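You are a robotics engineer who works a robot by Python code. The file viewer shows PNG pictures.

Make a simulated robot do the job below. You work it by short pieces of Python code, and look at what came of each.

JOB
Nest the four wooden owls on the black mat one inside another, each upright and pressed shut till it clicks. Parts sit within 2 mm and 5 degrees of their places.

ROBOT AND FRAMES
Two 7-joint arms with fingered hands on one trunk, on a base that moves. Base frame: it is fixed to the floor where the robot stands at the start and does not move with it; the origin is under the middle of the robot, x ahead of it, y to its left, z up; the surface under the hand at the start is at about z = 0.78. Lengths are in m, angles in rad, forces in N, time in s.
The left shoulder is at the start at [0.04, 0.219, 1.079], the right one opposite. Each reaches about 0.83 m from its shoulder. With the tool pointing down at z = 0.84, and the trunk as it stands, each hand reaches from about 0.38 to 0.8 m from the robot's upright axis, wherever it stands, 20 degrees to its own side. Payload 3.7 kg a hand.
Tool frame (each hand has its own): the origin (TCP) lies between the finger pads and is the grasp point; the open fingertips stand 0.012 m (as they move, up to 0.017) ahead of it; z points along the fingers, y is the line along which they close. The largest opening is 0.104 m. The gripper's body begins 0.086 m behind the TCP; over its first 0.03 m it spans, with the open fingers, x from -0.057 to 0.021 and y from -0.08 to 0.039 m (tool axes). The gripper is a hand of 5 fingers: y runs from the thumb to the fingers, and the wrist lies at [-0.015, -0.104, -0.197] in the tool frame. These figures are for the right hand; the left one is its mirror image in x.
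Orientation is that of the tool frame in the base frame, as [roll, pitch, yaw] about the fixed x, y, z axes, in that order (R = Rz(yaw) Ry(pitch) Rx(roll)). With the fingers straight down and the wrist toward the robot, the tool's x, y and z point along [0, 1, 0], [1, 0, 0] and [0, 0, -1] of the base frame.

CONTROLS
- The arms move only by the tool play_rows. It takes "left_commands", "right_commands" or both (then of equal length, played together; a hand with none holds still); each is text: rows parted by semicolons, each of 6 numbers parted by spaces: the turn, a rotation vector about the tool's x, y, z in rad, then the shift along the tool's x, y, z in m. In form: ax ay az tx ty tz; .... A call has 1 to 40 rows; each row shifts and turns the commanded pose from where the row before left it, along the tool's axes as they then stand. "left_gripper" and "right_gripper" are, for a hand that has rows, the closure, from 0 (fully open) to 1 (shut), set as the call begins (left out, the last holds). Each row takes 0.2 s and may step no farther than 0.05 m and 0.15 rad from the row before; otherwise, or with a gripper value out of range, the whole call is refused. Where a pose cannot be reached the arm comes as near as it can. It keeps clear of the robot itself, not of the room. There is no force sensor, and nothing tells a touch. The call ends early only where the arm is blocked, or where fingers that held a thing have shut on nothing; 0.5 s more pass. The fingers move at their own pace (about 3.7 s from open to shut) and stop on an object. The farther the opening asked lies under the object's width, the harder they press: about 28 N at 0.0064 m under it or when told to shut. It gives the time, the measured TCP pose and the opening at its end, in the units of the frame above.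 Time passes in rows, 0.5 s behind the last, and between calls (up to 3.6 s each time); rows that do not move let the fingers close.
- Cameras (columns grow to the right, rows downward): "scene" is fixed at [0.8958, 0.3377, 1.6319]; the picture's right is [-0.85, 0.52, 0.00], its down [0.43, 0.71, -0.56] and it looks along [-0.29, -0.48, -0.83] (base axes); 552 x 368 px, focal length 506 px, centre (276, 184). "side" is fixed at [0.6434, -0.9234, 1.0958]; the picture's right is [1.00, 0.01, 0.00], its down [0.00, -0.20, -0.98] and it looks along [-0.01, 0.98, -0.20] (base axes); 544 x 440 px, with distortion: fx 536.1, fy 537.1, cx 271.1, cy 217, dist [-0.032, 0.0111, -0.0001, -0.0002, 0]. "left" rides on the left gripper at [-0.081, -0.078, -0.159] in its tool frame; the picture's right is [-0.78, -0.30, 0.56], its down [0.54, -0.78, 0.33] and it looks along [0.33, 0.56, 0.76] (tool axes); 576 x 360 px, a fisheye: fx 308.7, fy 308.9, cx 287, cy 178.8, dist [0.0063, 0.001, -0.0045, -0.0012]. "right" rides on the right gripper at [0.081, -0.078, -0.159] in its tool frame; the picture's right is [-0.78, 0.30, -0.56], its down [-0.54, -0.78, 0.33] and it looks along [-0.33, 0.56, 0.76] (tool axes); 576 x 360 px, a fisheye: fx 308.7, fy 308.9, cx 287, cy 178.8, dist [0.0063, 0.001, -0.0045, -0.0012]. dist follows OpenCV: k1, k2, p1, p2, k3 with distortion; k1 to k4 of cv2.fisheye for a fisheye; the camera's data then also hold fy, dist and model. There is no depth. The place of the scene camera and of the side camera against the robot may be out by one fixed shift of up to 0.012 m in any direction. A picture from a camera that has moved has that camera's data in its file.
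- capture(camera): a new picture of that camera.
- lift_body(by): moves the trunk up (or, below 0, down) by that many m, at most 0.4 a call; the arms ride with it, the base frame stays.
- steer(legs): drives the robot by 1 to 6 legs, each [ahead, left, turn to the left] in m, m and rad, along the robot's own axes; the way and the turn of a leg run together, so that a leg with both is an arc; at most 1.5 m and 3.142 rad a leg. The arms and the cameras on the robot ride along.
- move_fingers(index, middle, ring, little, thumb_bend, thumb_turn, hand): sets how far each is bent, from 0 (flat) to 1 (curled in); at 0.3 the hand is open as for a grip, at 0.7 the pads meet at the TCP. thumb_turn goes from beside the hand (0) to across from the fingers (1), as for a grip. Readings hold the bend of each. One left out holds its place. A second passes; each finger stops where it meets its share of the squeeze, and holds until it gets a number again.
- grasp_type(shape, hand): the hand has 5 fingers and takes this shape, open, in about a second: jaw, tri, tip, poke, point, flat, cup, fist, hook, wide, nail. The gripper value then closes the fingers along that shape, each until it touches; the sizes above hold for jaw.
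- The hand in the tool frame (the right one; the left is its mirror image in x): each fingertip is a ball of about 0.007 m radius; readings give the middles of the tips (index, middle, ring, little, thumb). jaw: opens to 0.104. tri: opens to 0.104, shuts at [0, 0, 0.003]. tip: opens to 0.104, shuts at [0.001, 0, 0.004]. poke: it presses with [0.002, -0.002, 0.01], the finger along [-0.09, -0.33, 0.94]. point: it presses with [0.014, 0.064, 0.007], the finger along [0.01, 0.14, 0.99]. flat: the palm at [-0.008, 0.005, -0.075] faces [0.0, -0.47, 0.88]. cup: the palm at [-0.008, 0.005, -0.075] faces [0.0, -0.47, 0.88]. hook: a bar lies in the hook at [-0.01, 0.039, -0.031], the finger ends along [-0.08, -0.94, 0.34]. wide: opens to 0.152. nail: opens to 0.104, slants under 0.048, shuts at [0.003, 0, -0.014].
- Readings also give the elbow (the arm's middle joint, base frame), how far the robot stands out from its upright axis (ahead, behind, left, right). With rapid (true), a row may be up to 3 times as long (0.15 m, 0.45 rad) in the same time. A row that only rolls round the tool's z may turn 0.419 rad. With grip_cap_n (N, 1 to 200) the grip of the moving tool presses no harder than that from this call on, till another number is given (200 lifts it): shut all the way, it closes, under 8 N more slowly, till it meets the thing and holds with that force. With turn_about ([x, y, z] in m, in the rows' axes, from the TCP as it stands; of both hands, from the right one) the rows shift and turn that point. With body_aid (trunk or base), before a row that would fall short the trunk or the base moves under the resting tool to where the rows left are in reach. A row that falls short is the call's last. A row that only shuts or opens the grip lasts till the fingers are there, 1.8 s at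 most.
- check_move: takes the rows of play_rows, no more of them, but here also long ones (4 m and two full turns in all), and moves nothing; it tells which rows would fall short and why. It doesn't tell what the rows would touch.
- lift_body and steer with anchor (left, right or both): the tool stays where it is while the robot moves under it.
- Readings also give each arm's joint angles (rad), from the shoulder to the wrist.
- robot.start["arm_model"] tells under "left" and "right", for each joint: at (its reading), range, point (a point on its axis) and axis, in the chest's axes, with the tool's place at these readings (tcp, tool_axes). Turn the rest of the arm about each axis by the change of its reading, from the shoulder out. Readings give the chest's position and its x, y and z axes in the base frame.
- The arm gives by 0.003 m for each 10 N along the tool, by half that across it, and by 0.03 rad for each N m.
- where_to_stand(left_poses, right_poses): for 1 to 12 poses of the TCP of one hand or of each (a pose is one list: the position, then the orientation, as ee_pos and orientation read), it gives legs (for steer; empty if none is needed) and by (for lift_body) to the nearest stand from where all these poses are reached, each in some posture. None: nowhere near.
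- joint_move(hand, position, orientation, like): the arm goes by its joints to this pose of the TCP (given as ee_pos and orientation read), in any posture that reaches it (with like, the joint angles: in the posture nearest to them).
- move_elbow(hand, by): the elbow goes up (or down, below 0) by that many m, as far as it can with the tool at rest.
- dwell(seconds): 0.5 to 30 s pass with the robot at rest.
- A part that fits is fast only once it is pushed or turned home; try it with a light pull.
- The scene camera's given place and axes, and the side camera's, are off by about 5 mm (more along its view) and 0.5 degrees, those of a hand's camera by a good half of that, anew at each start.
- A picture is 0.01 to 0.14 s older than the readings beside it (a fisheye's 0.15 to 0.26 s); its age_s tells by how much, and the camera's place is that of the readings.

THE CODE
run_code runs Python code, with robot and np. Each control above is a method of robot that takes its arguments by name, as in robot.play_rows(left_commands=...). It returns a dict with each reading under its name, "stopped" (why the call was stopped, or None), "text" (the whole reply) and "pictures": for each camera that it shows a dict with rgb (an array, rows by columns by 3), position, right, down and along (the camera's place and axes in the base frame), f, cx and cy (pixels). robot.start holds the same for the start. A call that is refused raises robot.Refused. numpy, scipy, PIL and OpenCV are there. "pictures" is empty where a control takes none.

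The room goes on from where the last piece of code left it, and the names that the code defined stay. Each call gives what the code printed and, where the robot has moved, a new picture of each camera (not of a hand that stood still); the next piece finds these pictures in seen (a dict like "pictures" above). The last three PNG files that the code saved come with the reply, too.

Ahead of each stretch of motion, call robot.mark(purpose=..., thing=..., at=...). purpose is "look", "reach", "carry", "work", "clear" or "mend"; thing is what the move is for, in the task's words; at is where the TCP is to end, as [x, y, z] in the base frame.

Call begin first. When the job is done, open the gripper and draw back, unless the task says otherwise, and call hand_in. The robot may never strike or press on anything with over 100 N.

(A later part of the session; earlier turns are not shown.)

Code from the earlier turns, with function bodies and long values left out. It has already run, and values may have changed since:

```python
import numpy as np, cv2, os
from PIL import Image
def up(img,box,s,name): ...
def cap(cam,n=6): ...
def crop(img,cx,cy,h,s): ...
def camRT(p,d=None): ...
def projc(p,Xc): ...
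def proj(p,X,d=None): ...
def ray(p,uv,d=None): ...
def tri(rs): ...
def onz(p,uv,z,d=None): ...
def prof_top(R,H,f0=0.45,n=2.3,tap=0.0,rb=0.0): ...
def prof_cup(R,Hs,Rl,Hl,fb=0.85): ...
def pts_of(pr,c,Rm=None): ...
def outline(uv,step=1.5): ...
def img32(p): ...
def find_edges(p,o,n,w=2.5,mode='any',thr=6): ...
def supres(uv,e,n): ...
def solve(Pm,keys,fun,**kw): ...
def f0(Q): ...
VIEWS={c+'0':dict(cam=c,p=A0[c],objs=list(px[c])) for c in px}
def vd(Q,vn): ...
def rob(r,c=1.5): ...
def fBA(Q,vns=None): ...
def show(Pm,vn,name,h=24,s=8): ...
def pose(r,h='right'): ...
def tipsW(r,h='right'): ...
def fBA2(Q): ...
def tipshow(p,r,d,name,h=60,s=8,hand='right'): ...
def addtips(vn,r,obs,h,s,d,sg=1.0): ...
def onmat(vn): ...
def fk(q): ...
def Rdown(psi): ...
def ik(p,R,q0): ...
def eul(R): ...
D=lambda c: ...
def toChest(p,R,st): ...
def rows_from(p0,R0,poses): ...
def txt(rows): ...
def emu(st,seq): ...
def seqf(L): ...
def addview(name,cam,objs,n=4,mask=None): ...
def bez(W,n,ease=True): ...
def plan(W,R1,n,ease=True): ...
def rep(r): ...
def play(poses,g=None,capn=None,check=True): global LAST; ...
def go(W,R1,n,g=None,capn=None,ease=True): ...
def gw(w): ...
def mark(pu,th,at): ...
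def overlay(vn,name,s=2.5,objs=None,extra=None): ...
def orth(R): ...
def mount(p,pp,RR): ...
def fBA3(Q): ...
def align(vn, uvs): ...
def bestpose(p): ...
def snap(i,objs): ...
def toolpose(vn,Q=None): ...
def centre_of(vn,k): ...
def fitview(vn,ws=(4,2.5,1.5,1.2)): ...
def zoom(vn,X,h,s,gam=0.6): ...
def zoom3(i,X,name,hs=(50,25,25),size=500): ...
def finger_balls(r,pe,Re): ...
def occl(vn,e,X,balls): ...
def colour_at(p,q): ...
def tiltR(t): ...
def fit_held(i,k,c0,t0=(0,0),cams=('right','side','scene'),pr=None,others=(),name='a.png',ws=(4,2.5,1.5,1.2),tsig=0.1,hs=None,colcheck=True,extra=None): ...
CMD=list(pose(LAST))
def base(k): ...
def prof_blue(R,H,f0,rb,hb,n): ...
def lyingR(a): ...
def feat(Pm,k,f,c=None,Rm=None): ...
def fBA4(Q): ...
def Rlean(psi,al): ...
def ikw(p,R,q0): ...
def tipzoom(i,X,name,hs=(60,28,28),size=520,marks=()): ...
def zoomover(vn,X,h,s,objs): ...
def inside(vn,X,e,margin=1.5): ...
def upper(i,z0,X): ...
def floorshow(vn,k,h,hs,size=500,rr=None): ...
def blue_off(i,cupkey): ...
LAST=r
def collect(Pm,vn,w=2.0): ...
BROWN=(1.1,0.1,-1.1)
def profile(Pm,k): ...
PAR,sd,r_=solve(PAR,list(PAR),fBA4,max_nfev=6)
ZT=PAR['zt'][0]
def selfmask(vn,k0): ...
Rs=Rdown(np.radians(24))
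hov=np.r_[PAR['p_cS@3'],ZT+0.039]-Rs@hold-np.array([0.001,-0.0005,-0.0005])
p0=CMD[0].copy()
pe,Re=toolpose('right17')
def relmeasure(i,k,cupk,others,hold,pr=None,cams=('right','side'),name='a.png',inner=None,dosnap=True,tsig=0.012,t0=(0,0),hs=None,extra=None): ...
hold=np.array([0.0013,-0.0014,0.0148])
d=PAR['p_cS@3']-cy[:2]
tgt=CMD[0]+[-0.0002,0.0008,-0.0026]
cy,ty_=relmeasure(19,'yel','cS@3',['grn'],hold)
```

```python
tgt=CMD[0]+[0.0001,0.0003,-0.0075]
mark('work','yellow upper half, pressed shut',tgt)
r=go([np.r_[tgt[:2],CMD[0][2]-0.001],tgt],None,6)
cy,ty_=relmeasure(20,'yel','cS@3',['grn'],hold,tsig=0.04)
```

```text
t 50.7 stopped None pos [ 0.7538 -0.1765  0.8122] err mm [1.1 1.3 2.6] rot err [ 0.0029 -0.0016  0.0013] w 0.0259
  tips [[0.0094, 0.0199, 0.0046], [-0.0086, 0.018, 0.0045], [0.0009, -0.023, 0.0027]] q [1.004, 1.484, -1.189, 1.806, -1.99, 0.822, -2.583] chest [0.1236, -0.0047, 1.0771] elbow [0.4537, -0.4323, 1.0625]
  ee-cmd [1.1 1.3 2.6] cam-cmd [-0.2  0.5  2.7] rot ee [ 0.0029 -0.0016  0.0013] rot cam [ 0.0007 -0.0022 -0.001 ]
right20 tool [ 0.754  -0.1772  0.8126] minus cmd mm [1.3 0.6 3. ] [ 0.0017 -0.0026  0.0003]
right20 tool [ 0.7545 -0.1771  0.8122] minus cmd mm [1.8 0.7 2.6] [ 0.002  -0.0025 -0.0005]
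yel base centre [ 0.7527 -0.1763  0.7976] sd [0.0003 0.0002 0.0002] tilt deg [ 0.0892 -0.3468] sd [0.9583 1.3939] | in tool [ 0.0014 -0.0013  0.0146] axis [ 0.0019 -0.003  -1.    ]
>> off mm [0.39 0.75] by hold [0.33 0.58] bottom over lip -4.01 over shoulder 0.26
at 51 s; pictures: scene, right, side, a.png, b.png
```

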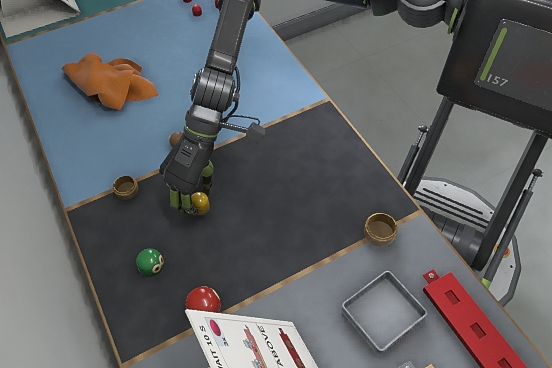

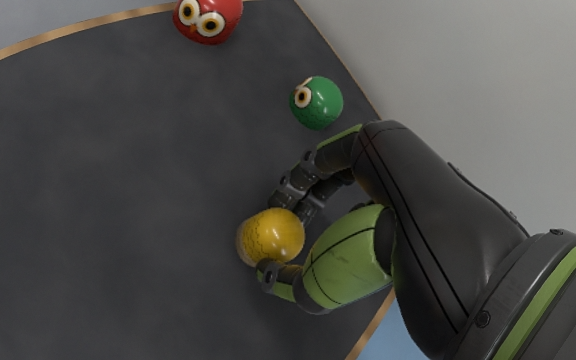

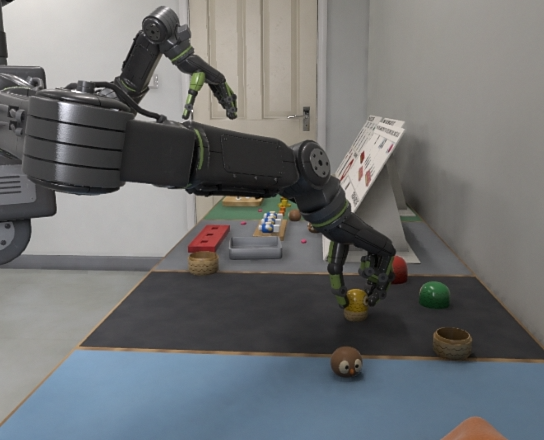

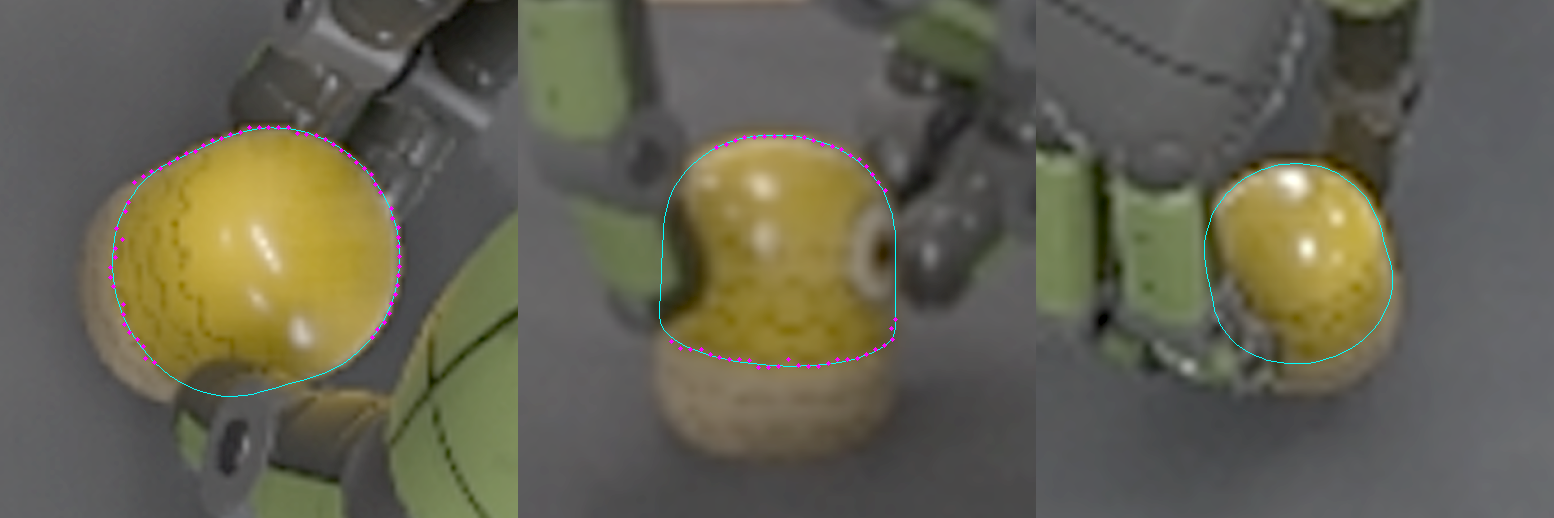

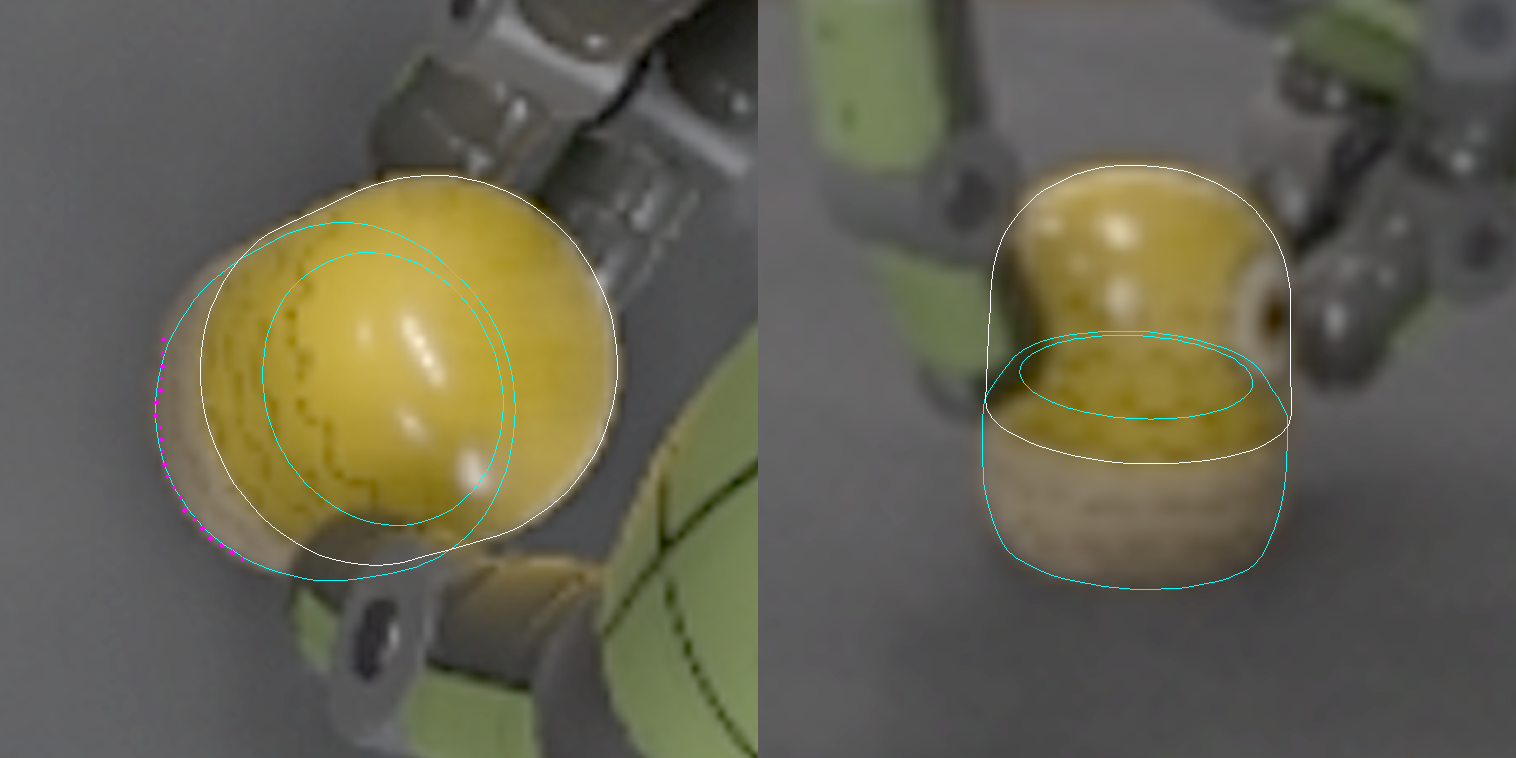

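```python
tgt=CMD[0]+[0,0,-0.0022]
r=go([tgt],None,3,capn=14)
cy,ty_=relmeasure(21,'yel','cS@3',['grn'],hold,tsig=0.04)
Image.open('b.png').save('c.png')
tgt=CMD[0]+[0,0,0.012]
mark('work','yellow owl, light pull to check the click',tgt)
r=go([tgt],None,5)
snap(22,['grn']); fitview('right22'); pe,Re=toolpose('right22')
cy,ty_=fit_held(22,'yel',pe+Re@hold,cams=('right','side'),hs=(60,32,26))
```

```text
t 51.4 stopped None pos [ 0.7536 -0.176   0.8117] err mm [0.9 1.8 4.3] rot err [ 0.005  -0.0039 -0.0017] w 0.0253
  tips [[0.0094, 0.0197, 0.0049], [-0.0087, 0.0165, 0.0025], [0.0004, -0.0233, 0.0026]] q [1.002, 1.484, -1.189, 1.808, -1.995, 0.82, -2.58] chest [0.1233, -0.004, 1.0781] elbow [0.4537, -0.4323, 1.0625]
  ee-cmd [0.9 1.8 4.3] cam-cmd [0.4 0.9 4.5] rot ee [ 0.005  -0.0039 -0.0017] rot cam [ 0.0023 -0.0061 -0.0021]
right21 tool [ 0.7539 -0.1766  0.8116] minus cmd mm [1.3 1.2 4.2] [ 0.004  -0.0048 -0.002 ]
right21 tool [ 0.7547 -0.1768  0.8112] minus cmd mm [2.1 1.  3.8] [ 0.0034 -0.0042 -0.0007]
yel base centre [ 0.7526 -0.1763  0.7977] sd [0.0003 0.0002 0.0002] tilt deg [ 0.57   -1.1756] sd [0.8918 1.3916] | in tool [ 0.0012 -0.0019  0.0135] axis [ 0.0006 -0.0176 -0.9998]
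>> off mm [0.24 0.66] by hold [0.65 0.9 ] bottom over lip -3.96 over shoulder 0.31
t 53.0 stopped None pos [ 0.7531 -0.1772  0.8191] err mm [ 0.4  0.6 -0.3] rot err [ 0.0002 -0.0004 -0.0007] w 0.0245
  tips [[0.0094, 0.0197, 0.0049], [-0.0087, 0.0165, 0.0025], [0.0004, -0.0233, 0.0026]] q [1.014, 1.491, -1.176, 1.815, -1.976, 0.846, -2.592] chest [0.1244, -0.0052, 1.0778] elbow [0.4497, -0.4342, 1.0612]
  ee-cmd [ 0.4  0.6 -0.3] cam-cmd [0.5 0.5 0.3] rot ee [ 0.0002 -0.0004 -0.0007] rot cam [-0.0002  0.0006 -0.0008]
right22 tool [ 0.7535 -0.1778  0.8194] minus cmd mm [ 0.8  0.  -0. ] [-0.0002 -0.0003 -0.0011]
yel base centre [ 0.7517 -0.1775  0.8044] sd [0.0003 0.0002 0.0002] tilt deg [-0.7469 -0.3112] sd [0.9469 1.5937] | in tool [ 0.001  -0.0016  0.0149] axis [ 0.0138  0.0005 -0.9999]
at 53 s; pictures: scene, right, side, b.png, c.png, a.png
```

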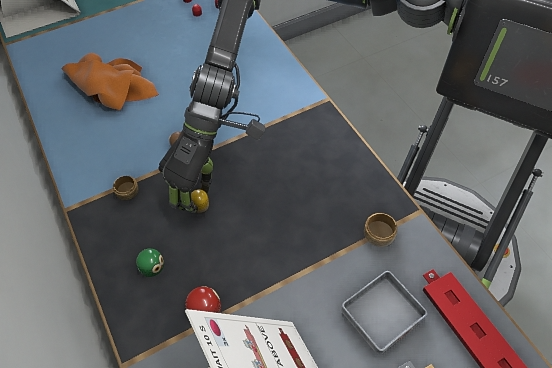

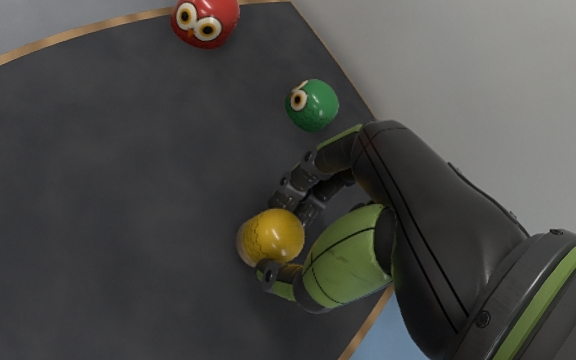

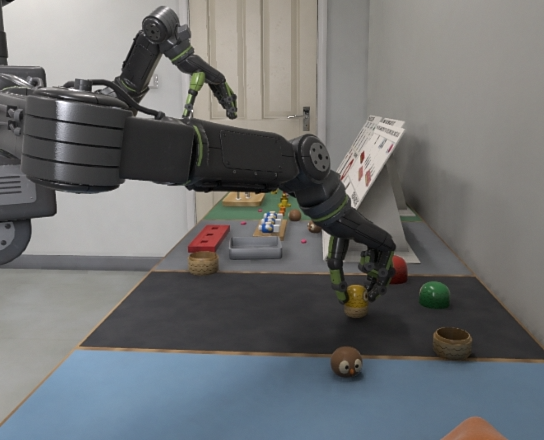

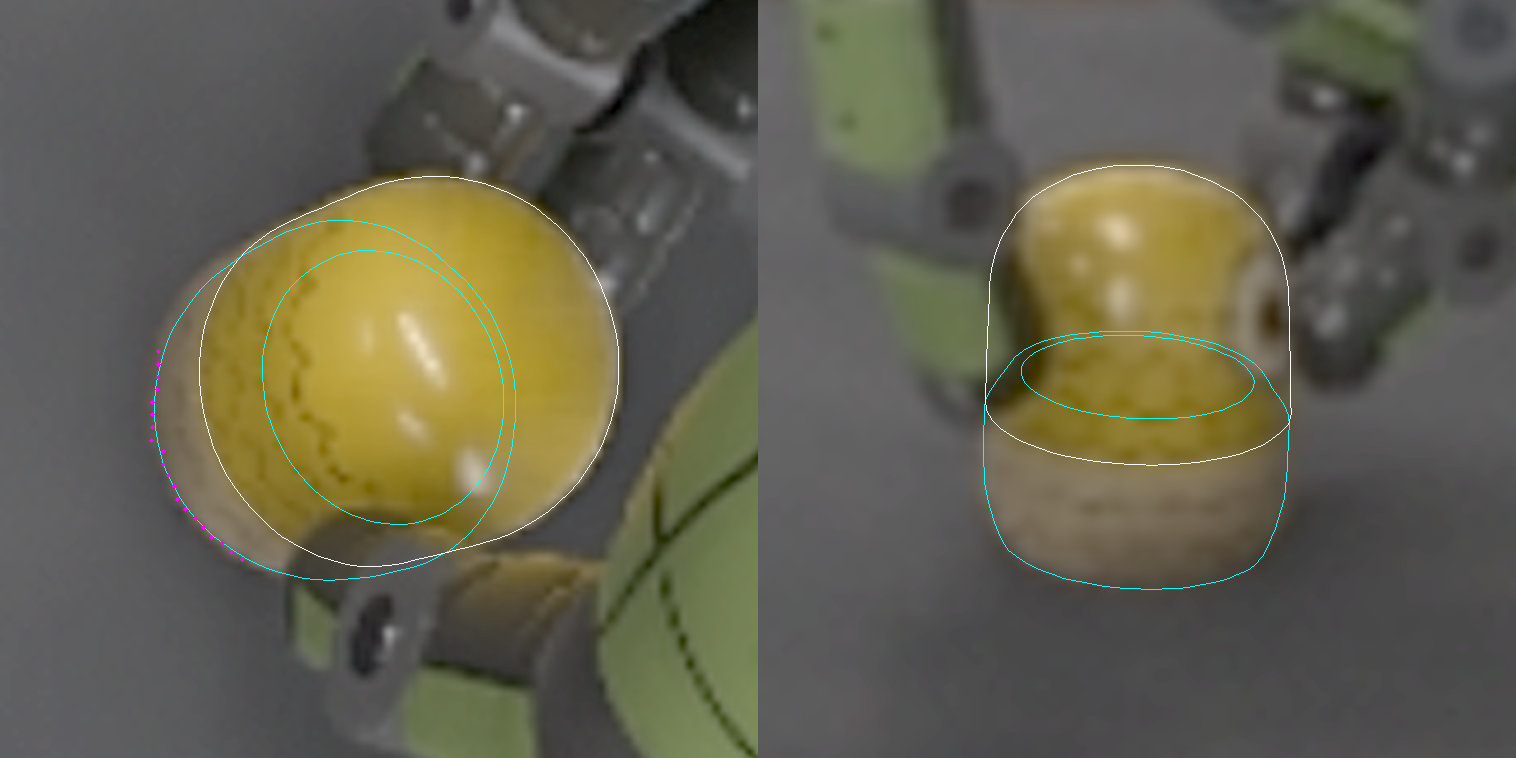

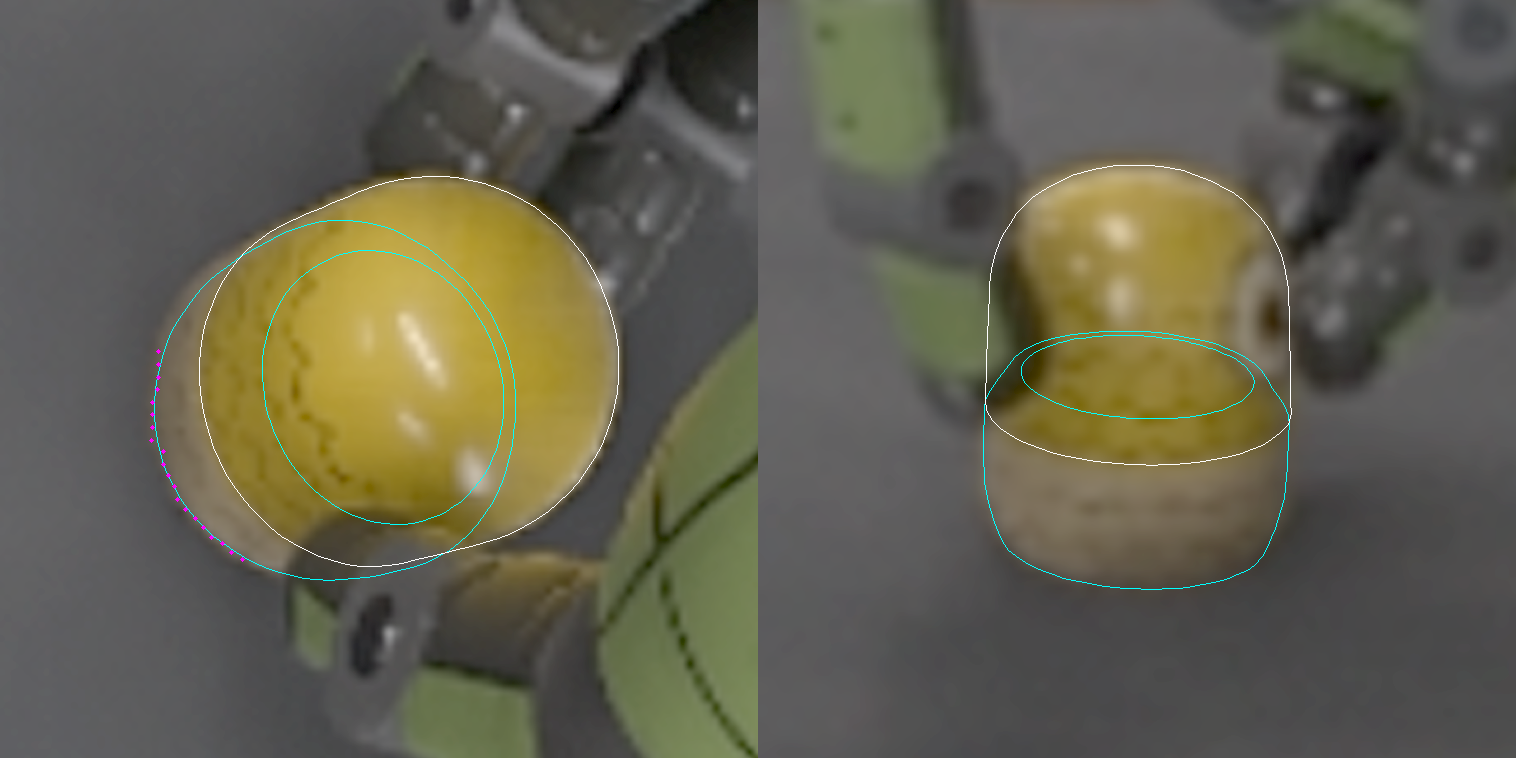

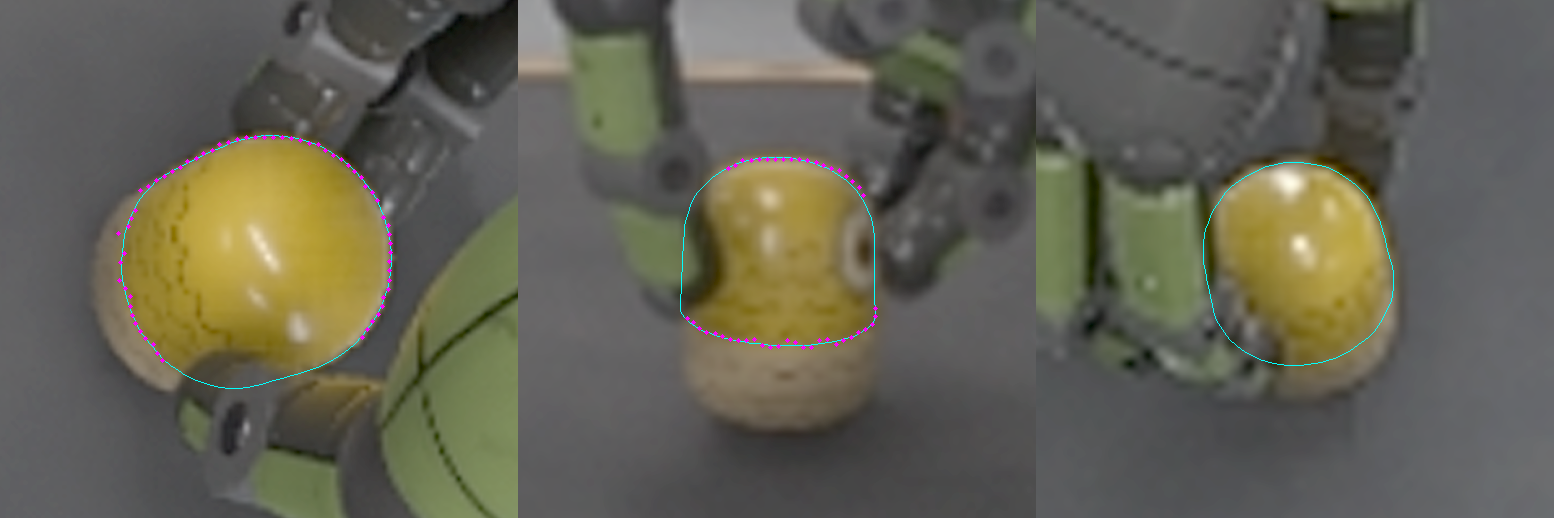

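```python
hold=np.array([0.0012,-0.0016,0.0149]); HSy=0.0157
Rm_=Rdown(np.radians(-3))
hov=np.r_[PAR['p_cM'],ZT+0.0258+0.011+HSy]-Rm_@hold-np.array([0.0012,0.0,0.0])
mark('carry','yellow owl into the middle lower half',hov-[0,0,0.031])
p0=CMD[0].copy()
r=go([p0+[0,0,0.03],np.r_[p0[:2]*0.5+hov[:2]*0.5,0.862],np.r_[hov[:2],0.866],hov],Rm_,13,capn=10)
snap(23,['grn']); VIEWS['right23']['mode']={'cM':BROWN}
cy,ty_=relmeasure(23,'yel','cM',['grn'],hold,dosnap=False)
```

```text
t 56.7 stopped None pos [ 0.8603 -0.2935  0.8493] err mm [ 0.6 -0.3 -0. ] rot err [-0.0042 -0.0044  0.0036] w 0.0244
  tips [[0.0094, 0.0197, 0.0049], [-0.0082, 0.0166, 0.0039], [0.0012, -0.0236, 0.0025]] q [1.091, 1.363, -1.073, 1.325, -2.016, 1.009, -2.555] chest [0.1248, -0.0054, 1.0778] elbow [0.4787, -0.4087, 1.0485]
  ee-cmd [ 0.6 -0.3 -0. ] cam-cmd [0.4 1.3 0.1] rot ee [-0.0042 -0.0044  0.0036] rot cam [-0.0035 -0.0052  0.0019]
right23 tool [ 0.8627 -0.2923  0.85  ] minus cmd mm [3.  0.9 0.7] [-0.0027 -0.0079  0.0022]
right23 tool [ 0.8632 -0.2923  0.85  ] minus cmd mm [3.5 0.9 0.7] [-0.0031 -0.0086  0.0049]
yel base centre [ 0.8618 -0.2907  0.8342] sd [0.0002 0.0002 0.0001] tilt deg [ 0.1709 -0.2637] sd [0.5729 0.6092] | in tool [ 0.0016 -0.0016  0.0158] axis [-0.0058  0.0043 -1.    ]
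>> off mm [2.46 1.29] by hold [2.38 0.87] bottom over lip 26.44 over shoulder 30.64
at 57 s; pictures: scene, right, side, a.png, b.png
```

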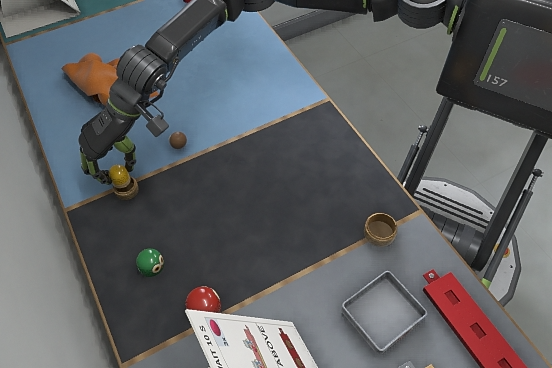

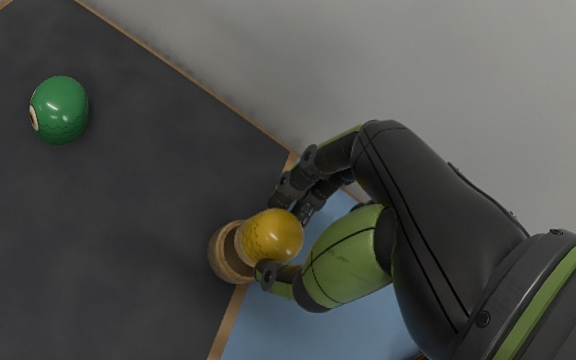

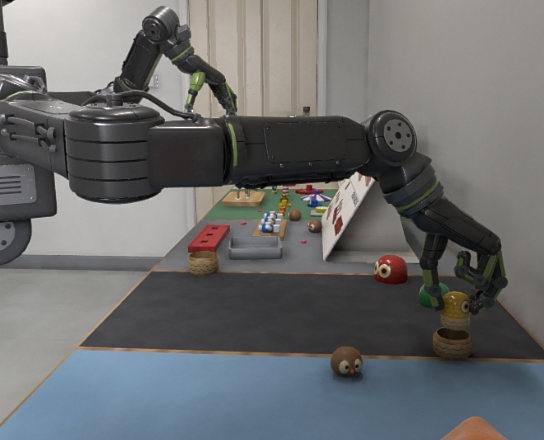

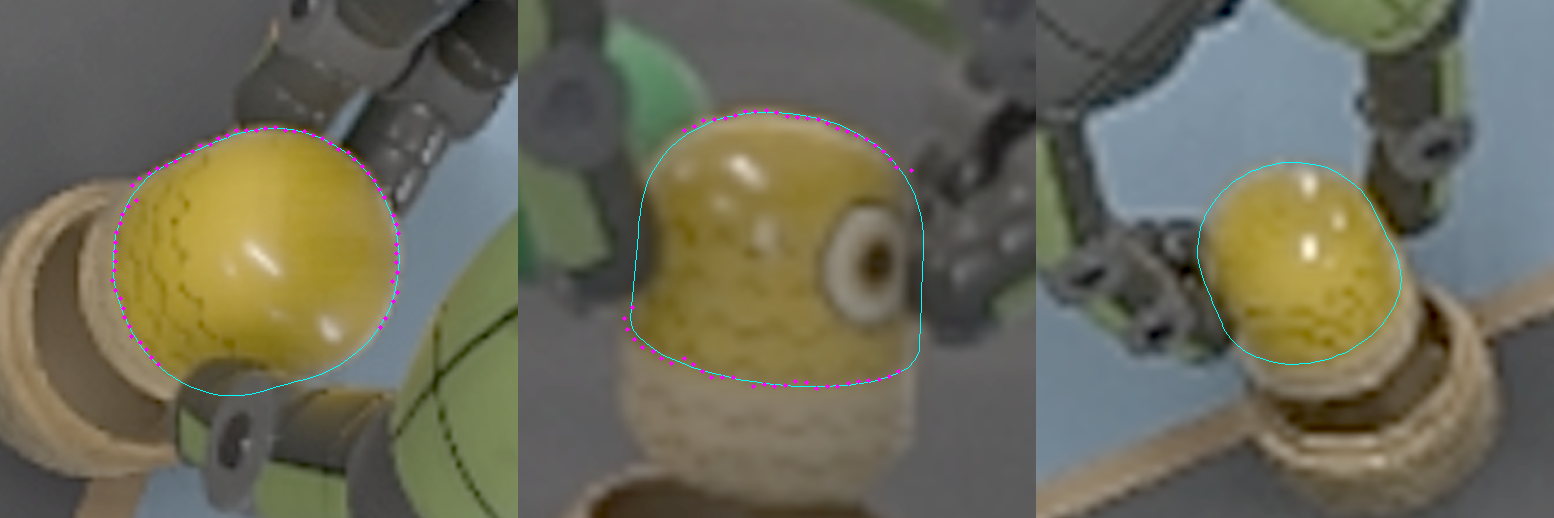

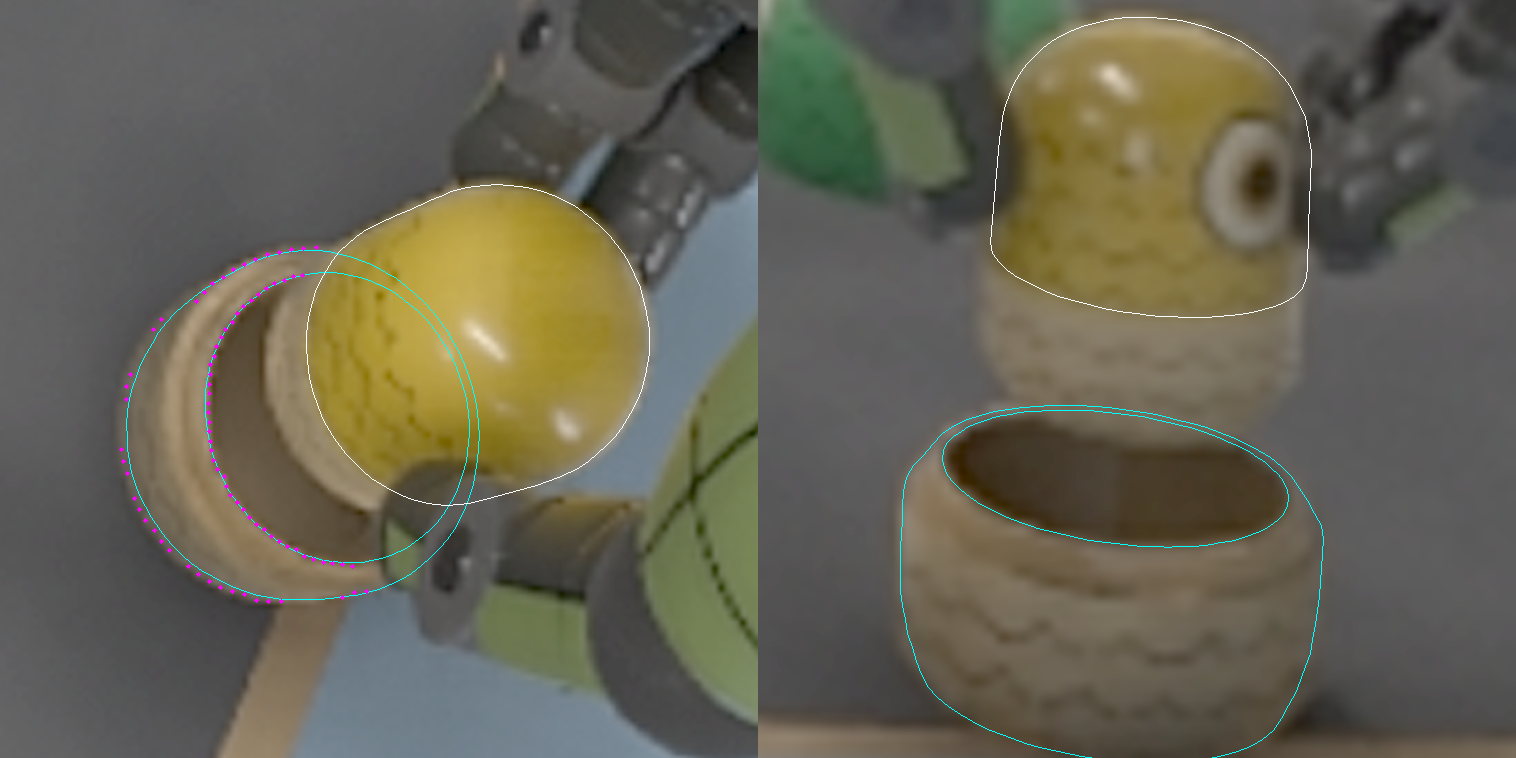

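```python
tgt=CMD[0]+[-0.0022,-0.0009,-0.015]
r=go([np.r_[tgt[:2],CMD[0][2]-0.003],tgt],None,5)
hold=np.array([0.0014,-0.0016,0.0153])
snap(24,['grn']); VIEWS['right24']['mode']={'cM':BROWN}; PAR['e_right24']=PAR['e_right23'].copy()
cy,ty_=relmeasure(24,'yel','cM',['grn'],hold,dosnap=False)
```

```text
t 58.0 stopped None pos [ 0.8577 -0.2933  0.8332] err mm [ 0.2  0.8 -1.1] rot err [-0.0042 -0.0044  0.0056] w 0.0245
  tips [[0.0094, 0.0197, 0.0049], [-0.0089, 0.017, 0.0036], [0.0012, -0.0236, 0.0025]] q [1.058, 1.368, -1.086, 1.333, -2.023, 0.97, -2.529] chest [0.1249, -0.0053, 1.0778] elbow [0.4765, -0.4102, 1.0486]
  ee-cmd [ 0.2  0.8 -1.1] cam-cmd [-0.8  1.3 -0.4] rot ee [-0.0042 -0.0044  0.0056] rot cam [-0.0042 -0.0042  0.0042]
right24 tool [ 0.8596 -0.2919  0.835 ] minus cmd mm [2.1 2.2 0.7] [-0.0019 -0.0077  0.0047]
right24 tool [ 0.8596 -0.2925  0.8362] minus cmd mm [2.1 1.6 1.9] [-0.0033 -0.0085  0.0079]
yel base centre [ 0.8587 -0.2911  0.8198] sd [0.0002 0.0002 0.0001] tilt deg [ 0.064  -0.1389] sd [0.5921 0.6313] | in tool [ 0.0013 -0.0012  0.0164] axis [-0.0041  0.0063 -1.    ]
>> off mm [-0.72  0.8 ] by hold [-1.15  0.88] bottom over lip 12.0 over shoulder 16.2
at 58 s; pictures: scene, right, side, a.png, b.png
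```

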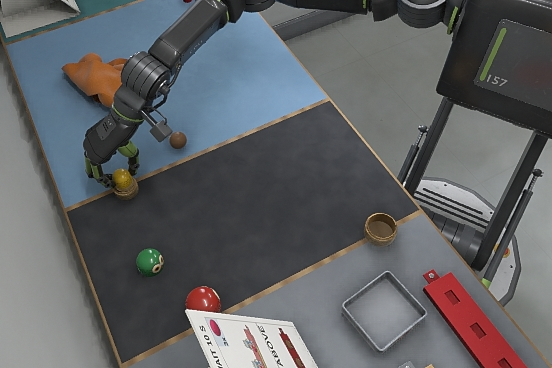

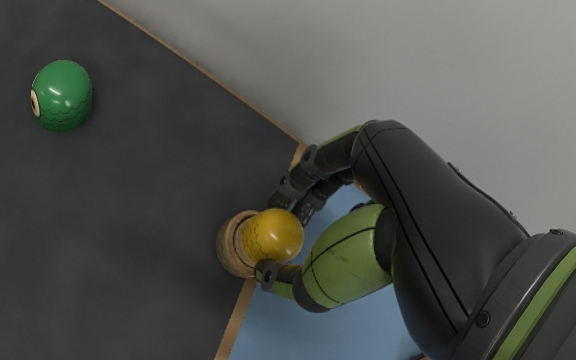

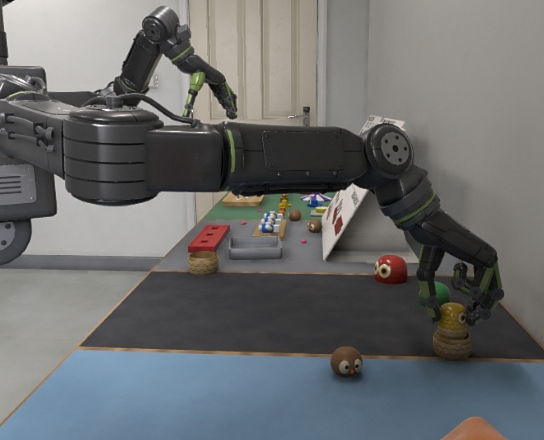

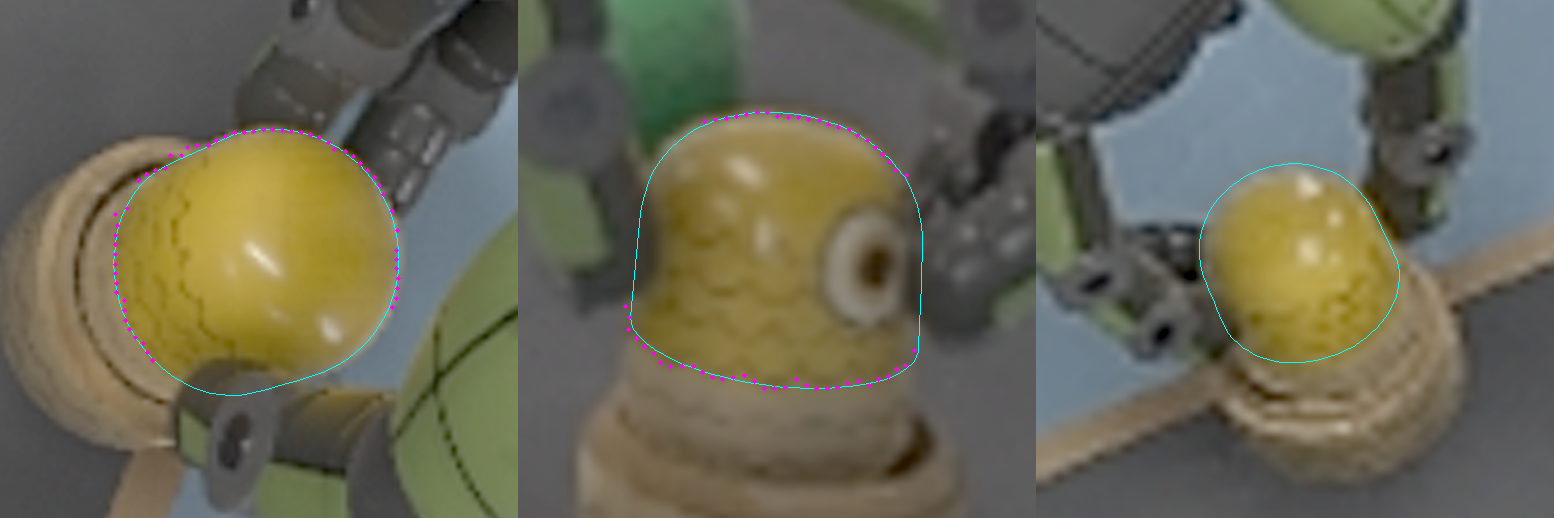

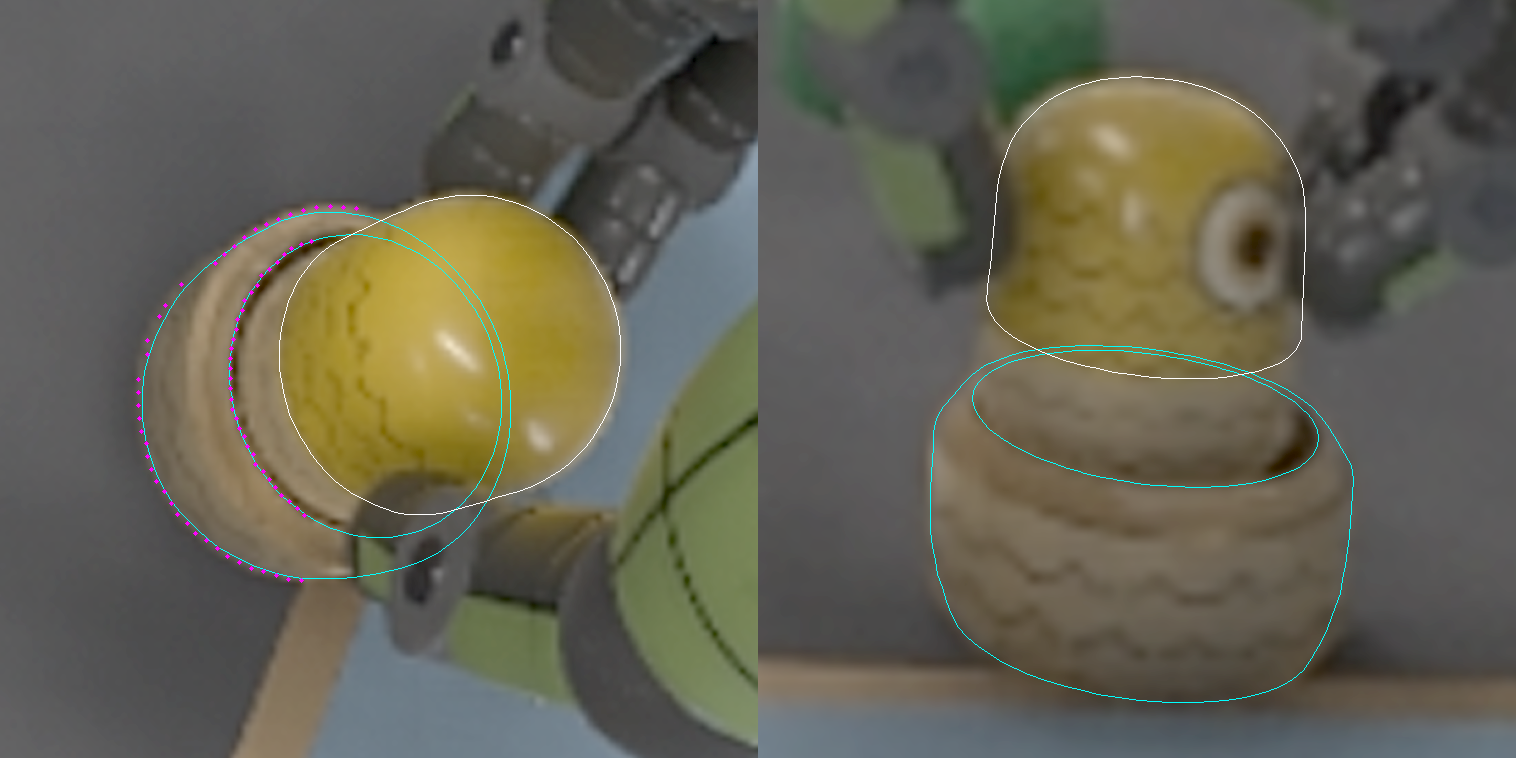

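```python
tgt=CMD[0]+[0.0006,-0.0006,-0.0155]
r=go([np.r_[tgt[:2],CMD[0][2]-0.002],tgt],None,6)
snap(25,['grn']); VIEWS['right25']['mode']={'cM':BROWN}; PAR['e_right25']=PAR['e_right24'].copy()
cy,ty_=relmeasure(25,'yel','cM',['grn'],hold,dosnap=False,extra=upper(25,0.81,PAR['p_cM']))
```

```text
t 59.6 stopped None pos [ 0.8579 -0.294   0.8175] err mm [-0.2  0.7 -1.3] rot err [-0.0042 -0.0044  0.0056] w 0.0245
  tips [[0.0094, 0.0197, 0.0049], [-0.0089, 0.017, 0.0036], [0.0012, -0.0236, 0.0025]] q [1.03, 1.361, -1.098, 1.319, -2.028, 0.93, -2.519] chest [0.1248, -0.0054, 1.0778] elbow [0.4791, -0.4077, 1.0411]
  ee-cmd [-0.2  0.7 -1.3] cam-cmd [-0.3  1.1  0.3] rot ee [-0.0042 -0.0044  0.0056] rot cam [-0.0046 -0.0038  0.0028]
right25 tool [ 0.8602 -0.2922  0.8193] minus cmd mm [2.1 2.5 0.5] [-0.0017 -0.0073  0.0044]
right25 tool [ 0.8604 -0.2929  0.8206] minus cmd mm [2.2 1.9 1.8] [-0.0037 -0.0078  0.008 ]
yel base centre [ 0.8597 -0.2924  0.8039] sd [0.0002 0.0002 0.0002] tilt deg [-0.0321  0.1442] sd [0.6851 0.6727] | in tool [ 0.0005 -0.0008  0.0166] axis [-0.0026  0.0104 -0.9999]
>> off mm [ 0.29 -0.42] by hold [-0.45  0.49] bottom over lip -3.83 over shoulder 0.37
at 60 s; pictures: scene, right, side, a.png, b.png
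```

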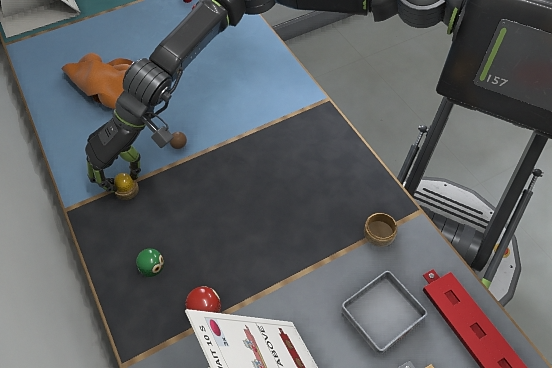

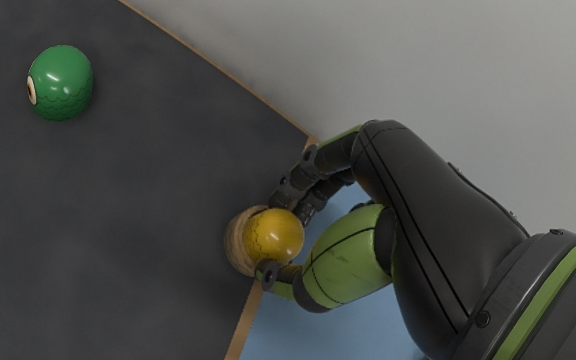

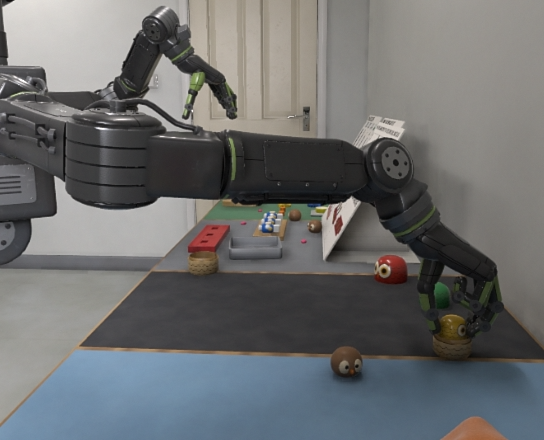

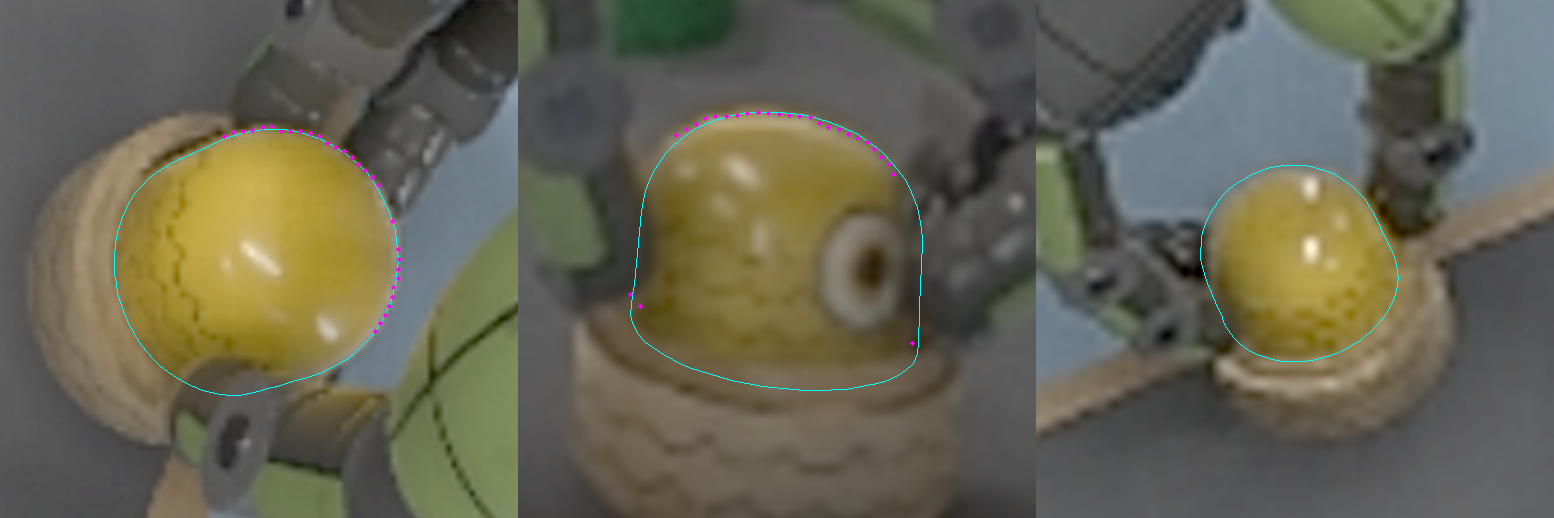

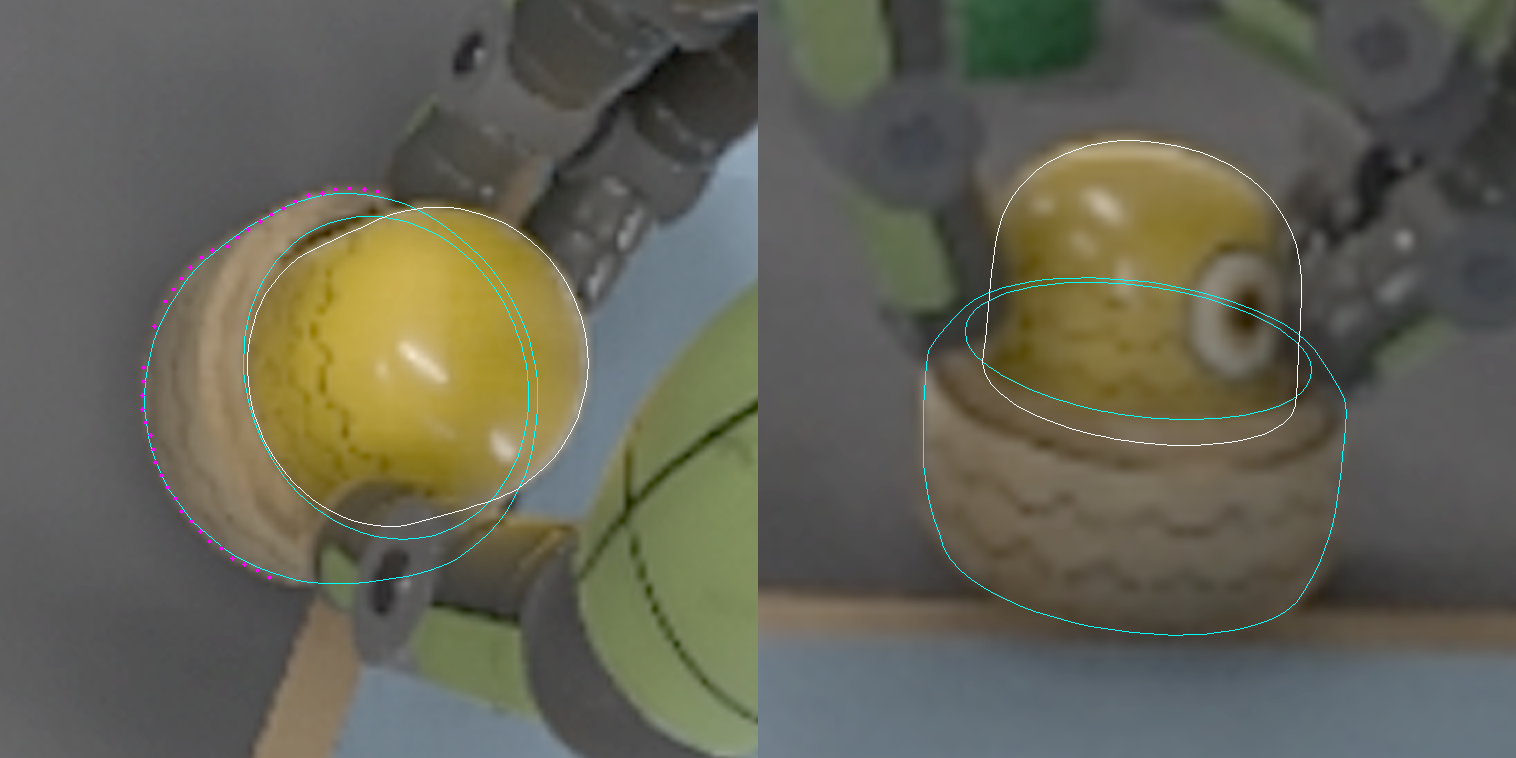

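```python
p0=CMD[0].copy(); p1=p0+[0,0.004,0.036]
mark('clear','yellow owl',p1)
r=play([(p0,CMD[1])]*4,g=gw(0.066))
r=go([p0+[0,0,0.025],p1],None,4)
def inner_off(i,k,cupk,others,z0,cams=('right','side','scene'),e0=None):
    vn='right%s'%i
    snap(i,others); VIEWS[vn]['mode']={cupk:BROWN}
    if e0: PAR['e_'+vn]=PAR['e_right%s'%e0].copy()
    if others: fitview(vn)
    cup=PAR['p_'+cupk]; Xin=pts_of(profile(PAR,k)[2:],np.r_[cup,z0]); pe,Re=toolpose(vn); balls=finger_balls(LAST,pe,Re); Xc=np.r_[cup,0.80]
    VIEWS[vn]['mask']=lambda kk,e:(~inside(vn,Xin,e,2))&occl(vn,e,Xc,balls) if kk[0]=='c' else np.ones(len(e),bool)
    VIEWS[vn]['objs']=list(others)+[cupk]; fitview(vn,(2.5,1.5))
    c,t=fit_held(i,k,np.r_[cup,z0],cams=cams,tsig=0.0005,ws=(3,2,1.3),extra=upper(i,0.81,cup))
    print('>> off mm',(c[:2]-cup)*1e3,'seam height',c[2]-ZT)
    rad=PAR['s_'+base(cupk)][0]; out=[]
    for cam,h in (('right',rad*1500+14),('side',rad*900+12)):
        out.append(zoomover('%s%s'%(cam,i),np.r_[cup,z0+0.003],h,380/h,[cupk])[:758,:758])
    Image.fromarray(np.hstack(out)).save('b.png')
    return c
cin=inner_off(26,'yel','cM',['grn'],ZT+0.02,cams=('right','side'),e0=25)
```

```text
t 61.5 stopped None pos [ 0.858  -0.294   0.8179] err mm [-0.1  0.7 -0.9] rot err [-0.0042 -0.0044  0.0036] w 0.068
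  tips [[0.0075, 0.0404, 0.0041], [-0.0085, 0.0399, 0.0047], [0.0002, -0.0406, 0.0027]] q [1.03, 1.361, -1.096, 1.319, -2.028, 0.93, -2.519] chest [0.1248, -0.0053, 1.0778] elbow [0.4791, -0.4077, 1.0411]
t 62.7 stopped None pos [ 0.8595 -0.2912  0.8553] err mm [ 1.4 -0.5  0.5] rot err [-0.0042 -0.0044  0.0056] w 0.068
  tips [[0.0075, 0.0404, 0.0041], [-0.0085, 0.0399, 0.0047], [0.0002, -0.0406, 0.0027]] q [1.094, 1.365, -1.058, 1.333, -2.019, 1.028, -2.553] chest [0.1247, -0.0053, 1.0778] elbow [0.4789, -0.4091, 1.0482]
  ee-cmd [ 1.4 -0.5  0.5] cam-cmd [-0.1 -1.2 -0.2] rot ee [-0.0042 -0.0044  0.0056] rot cam [-0.0041 -0.0061  0.0024]
right26 tool [ 0.8605 -0.2912  0.8545] minus cmd mm [ 2.4 -0.5 -0.3] [-0.0038 -0.0065  0.004 ]
right26 tool [ 0.8611 -0.2912  0.8542] minus cmd mm [ 2.9 -0.5 -0.6] [-0.0039 -0.0074  0.0062]
yel base centre [ 0.8588 -0.2922  0.8022] sd [0.0001 0.0002 0.0002] tilt deg [-0.      0.0004] sd [0.0286 0.0286] | in tool [-0.0009 -0.0026  0.0519] axis [-0.0036  0.0076 -1.    ]
>> off mm [-0.6088 -0.2396] seam height 0.02033624798271838
at 63 s; pictures: scene, right, side, a.png, b.png
```

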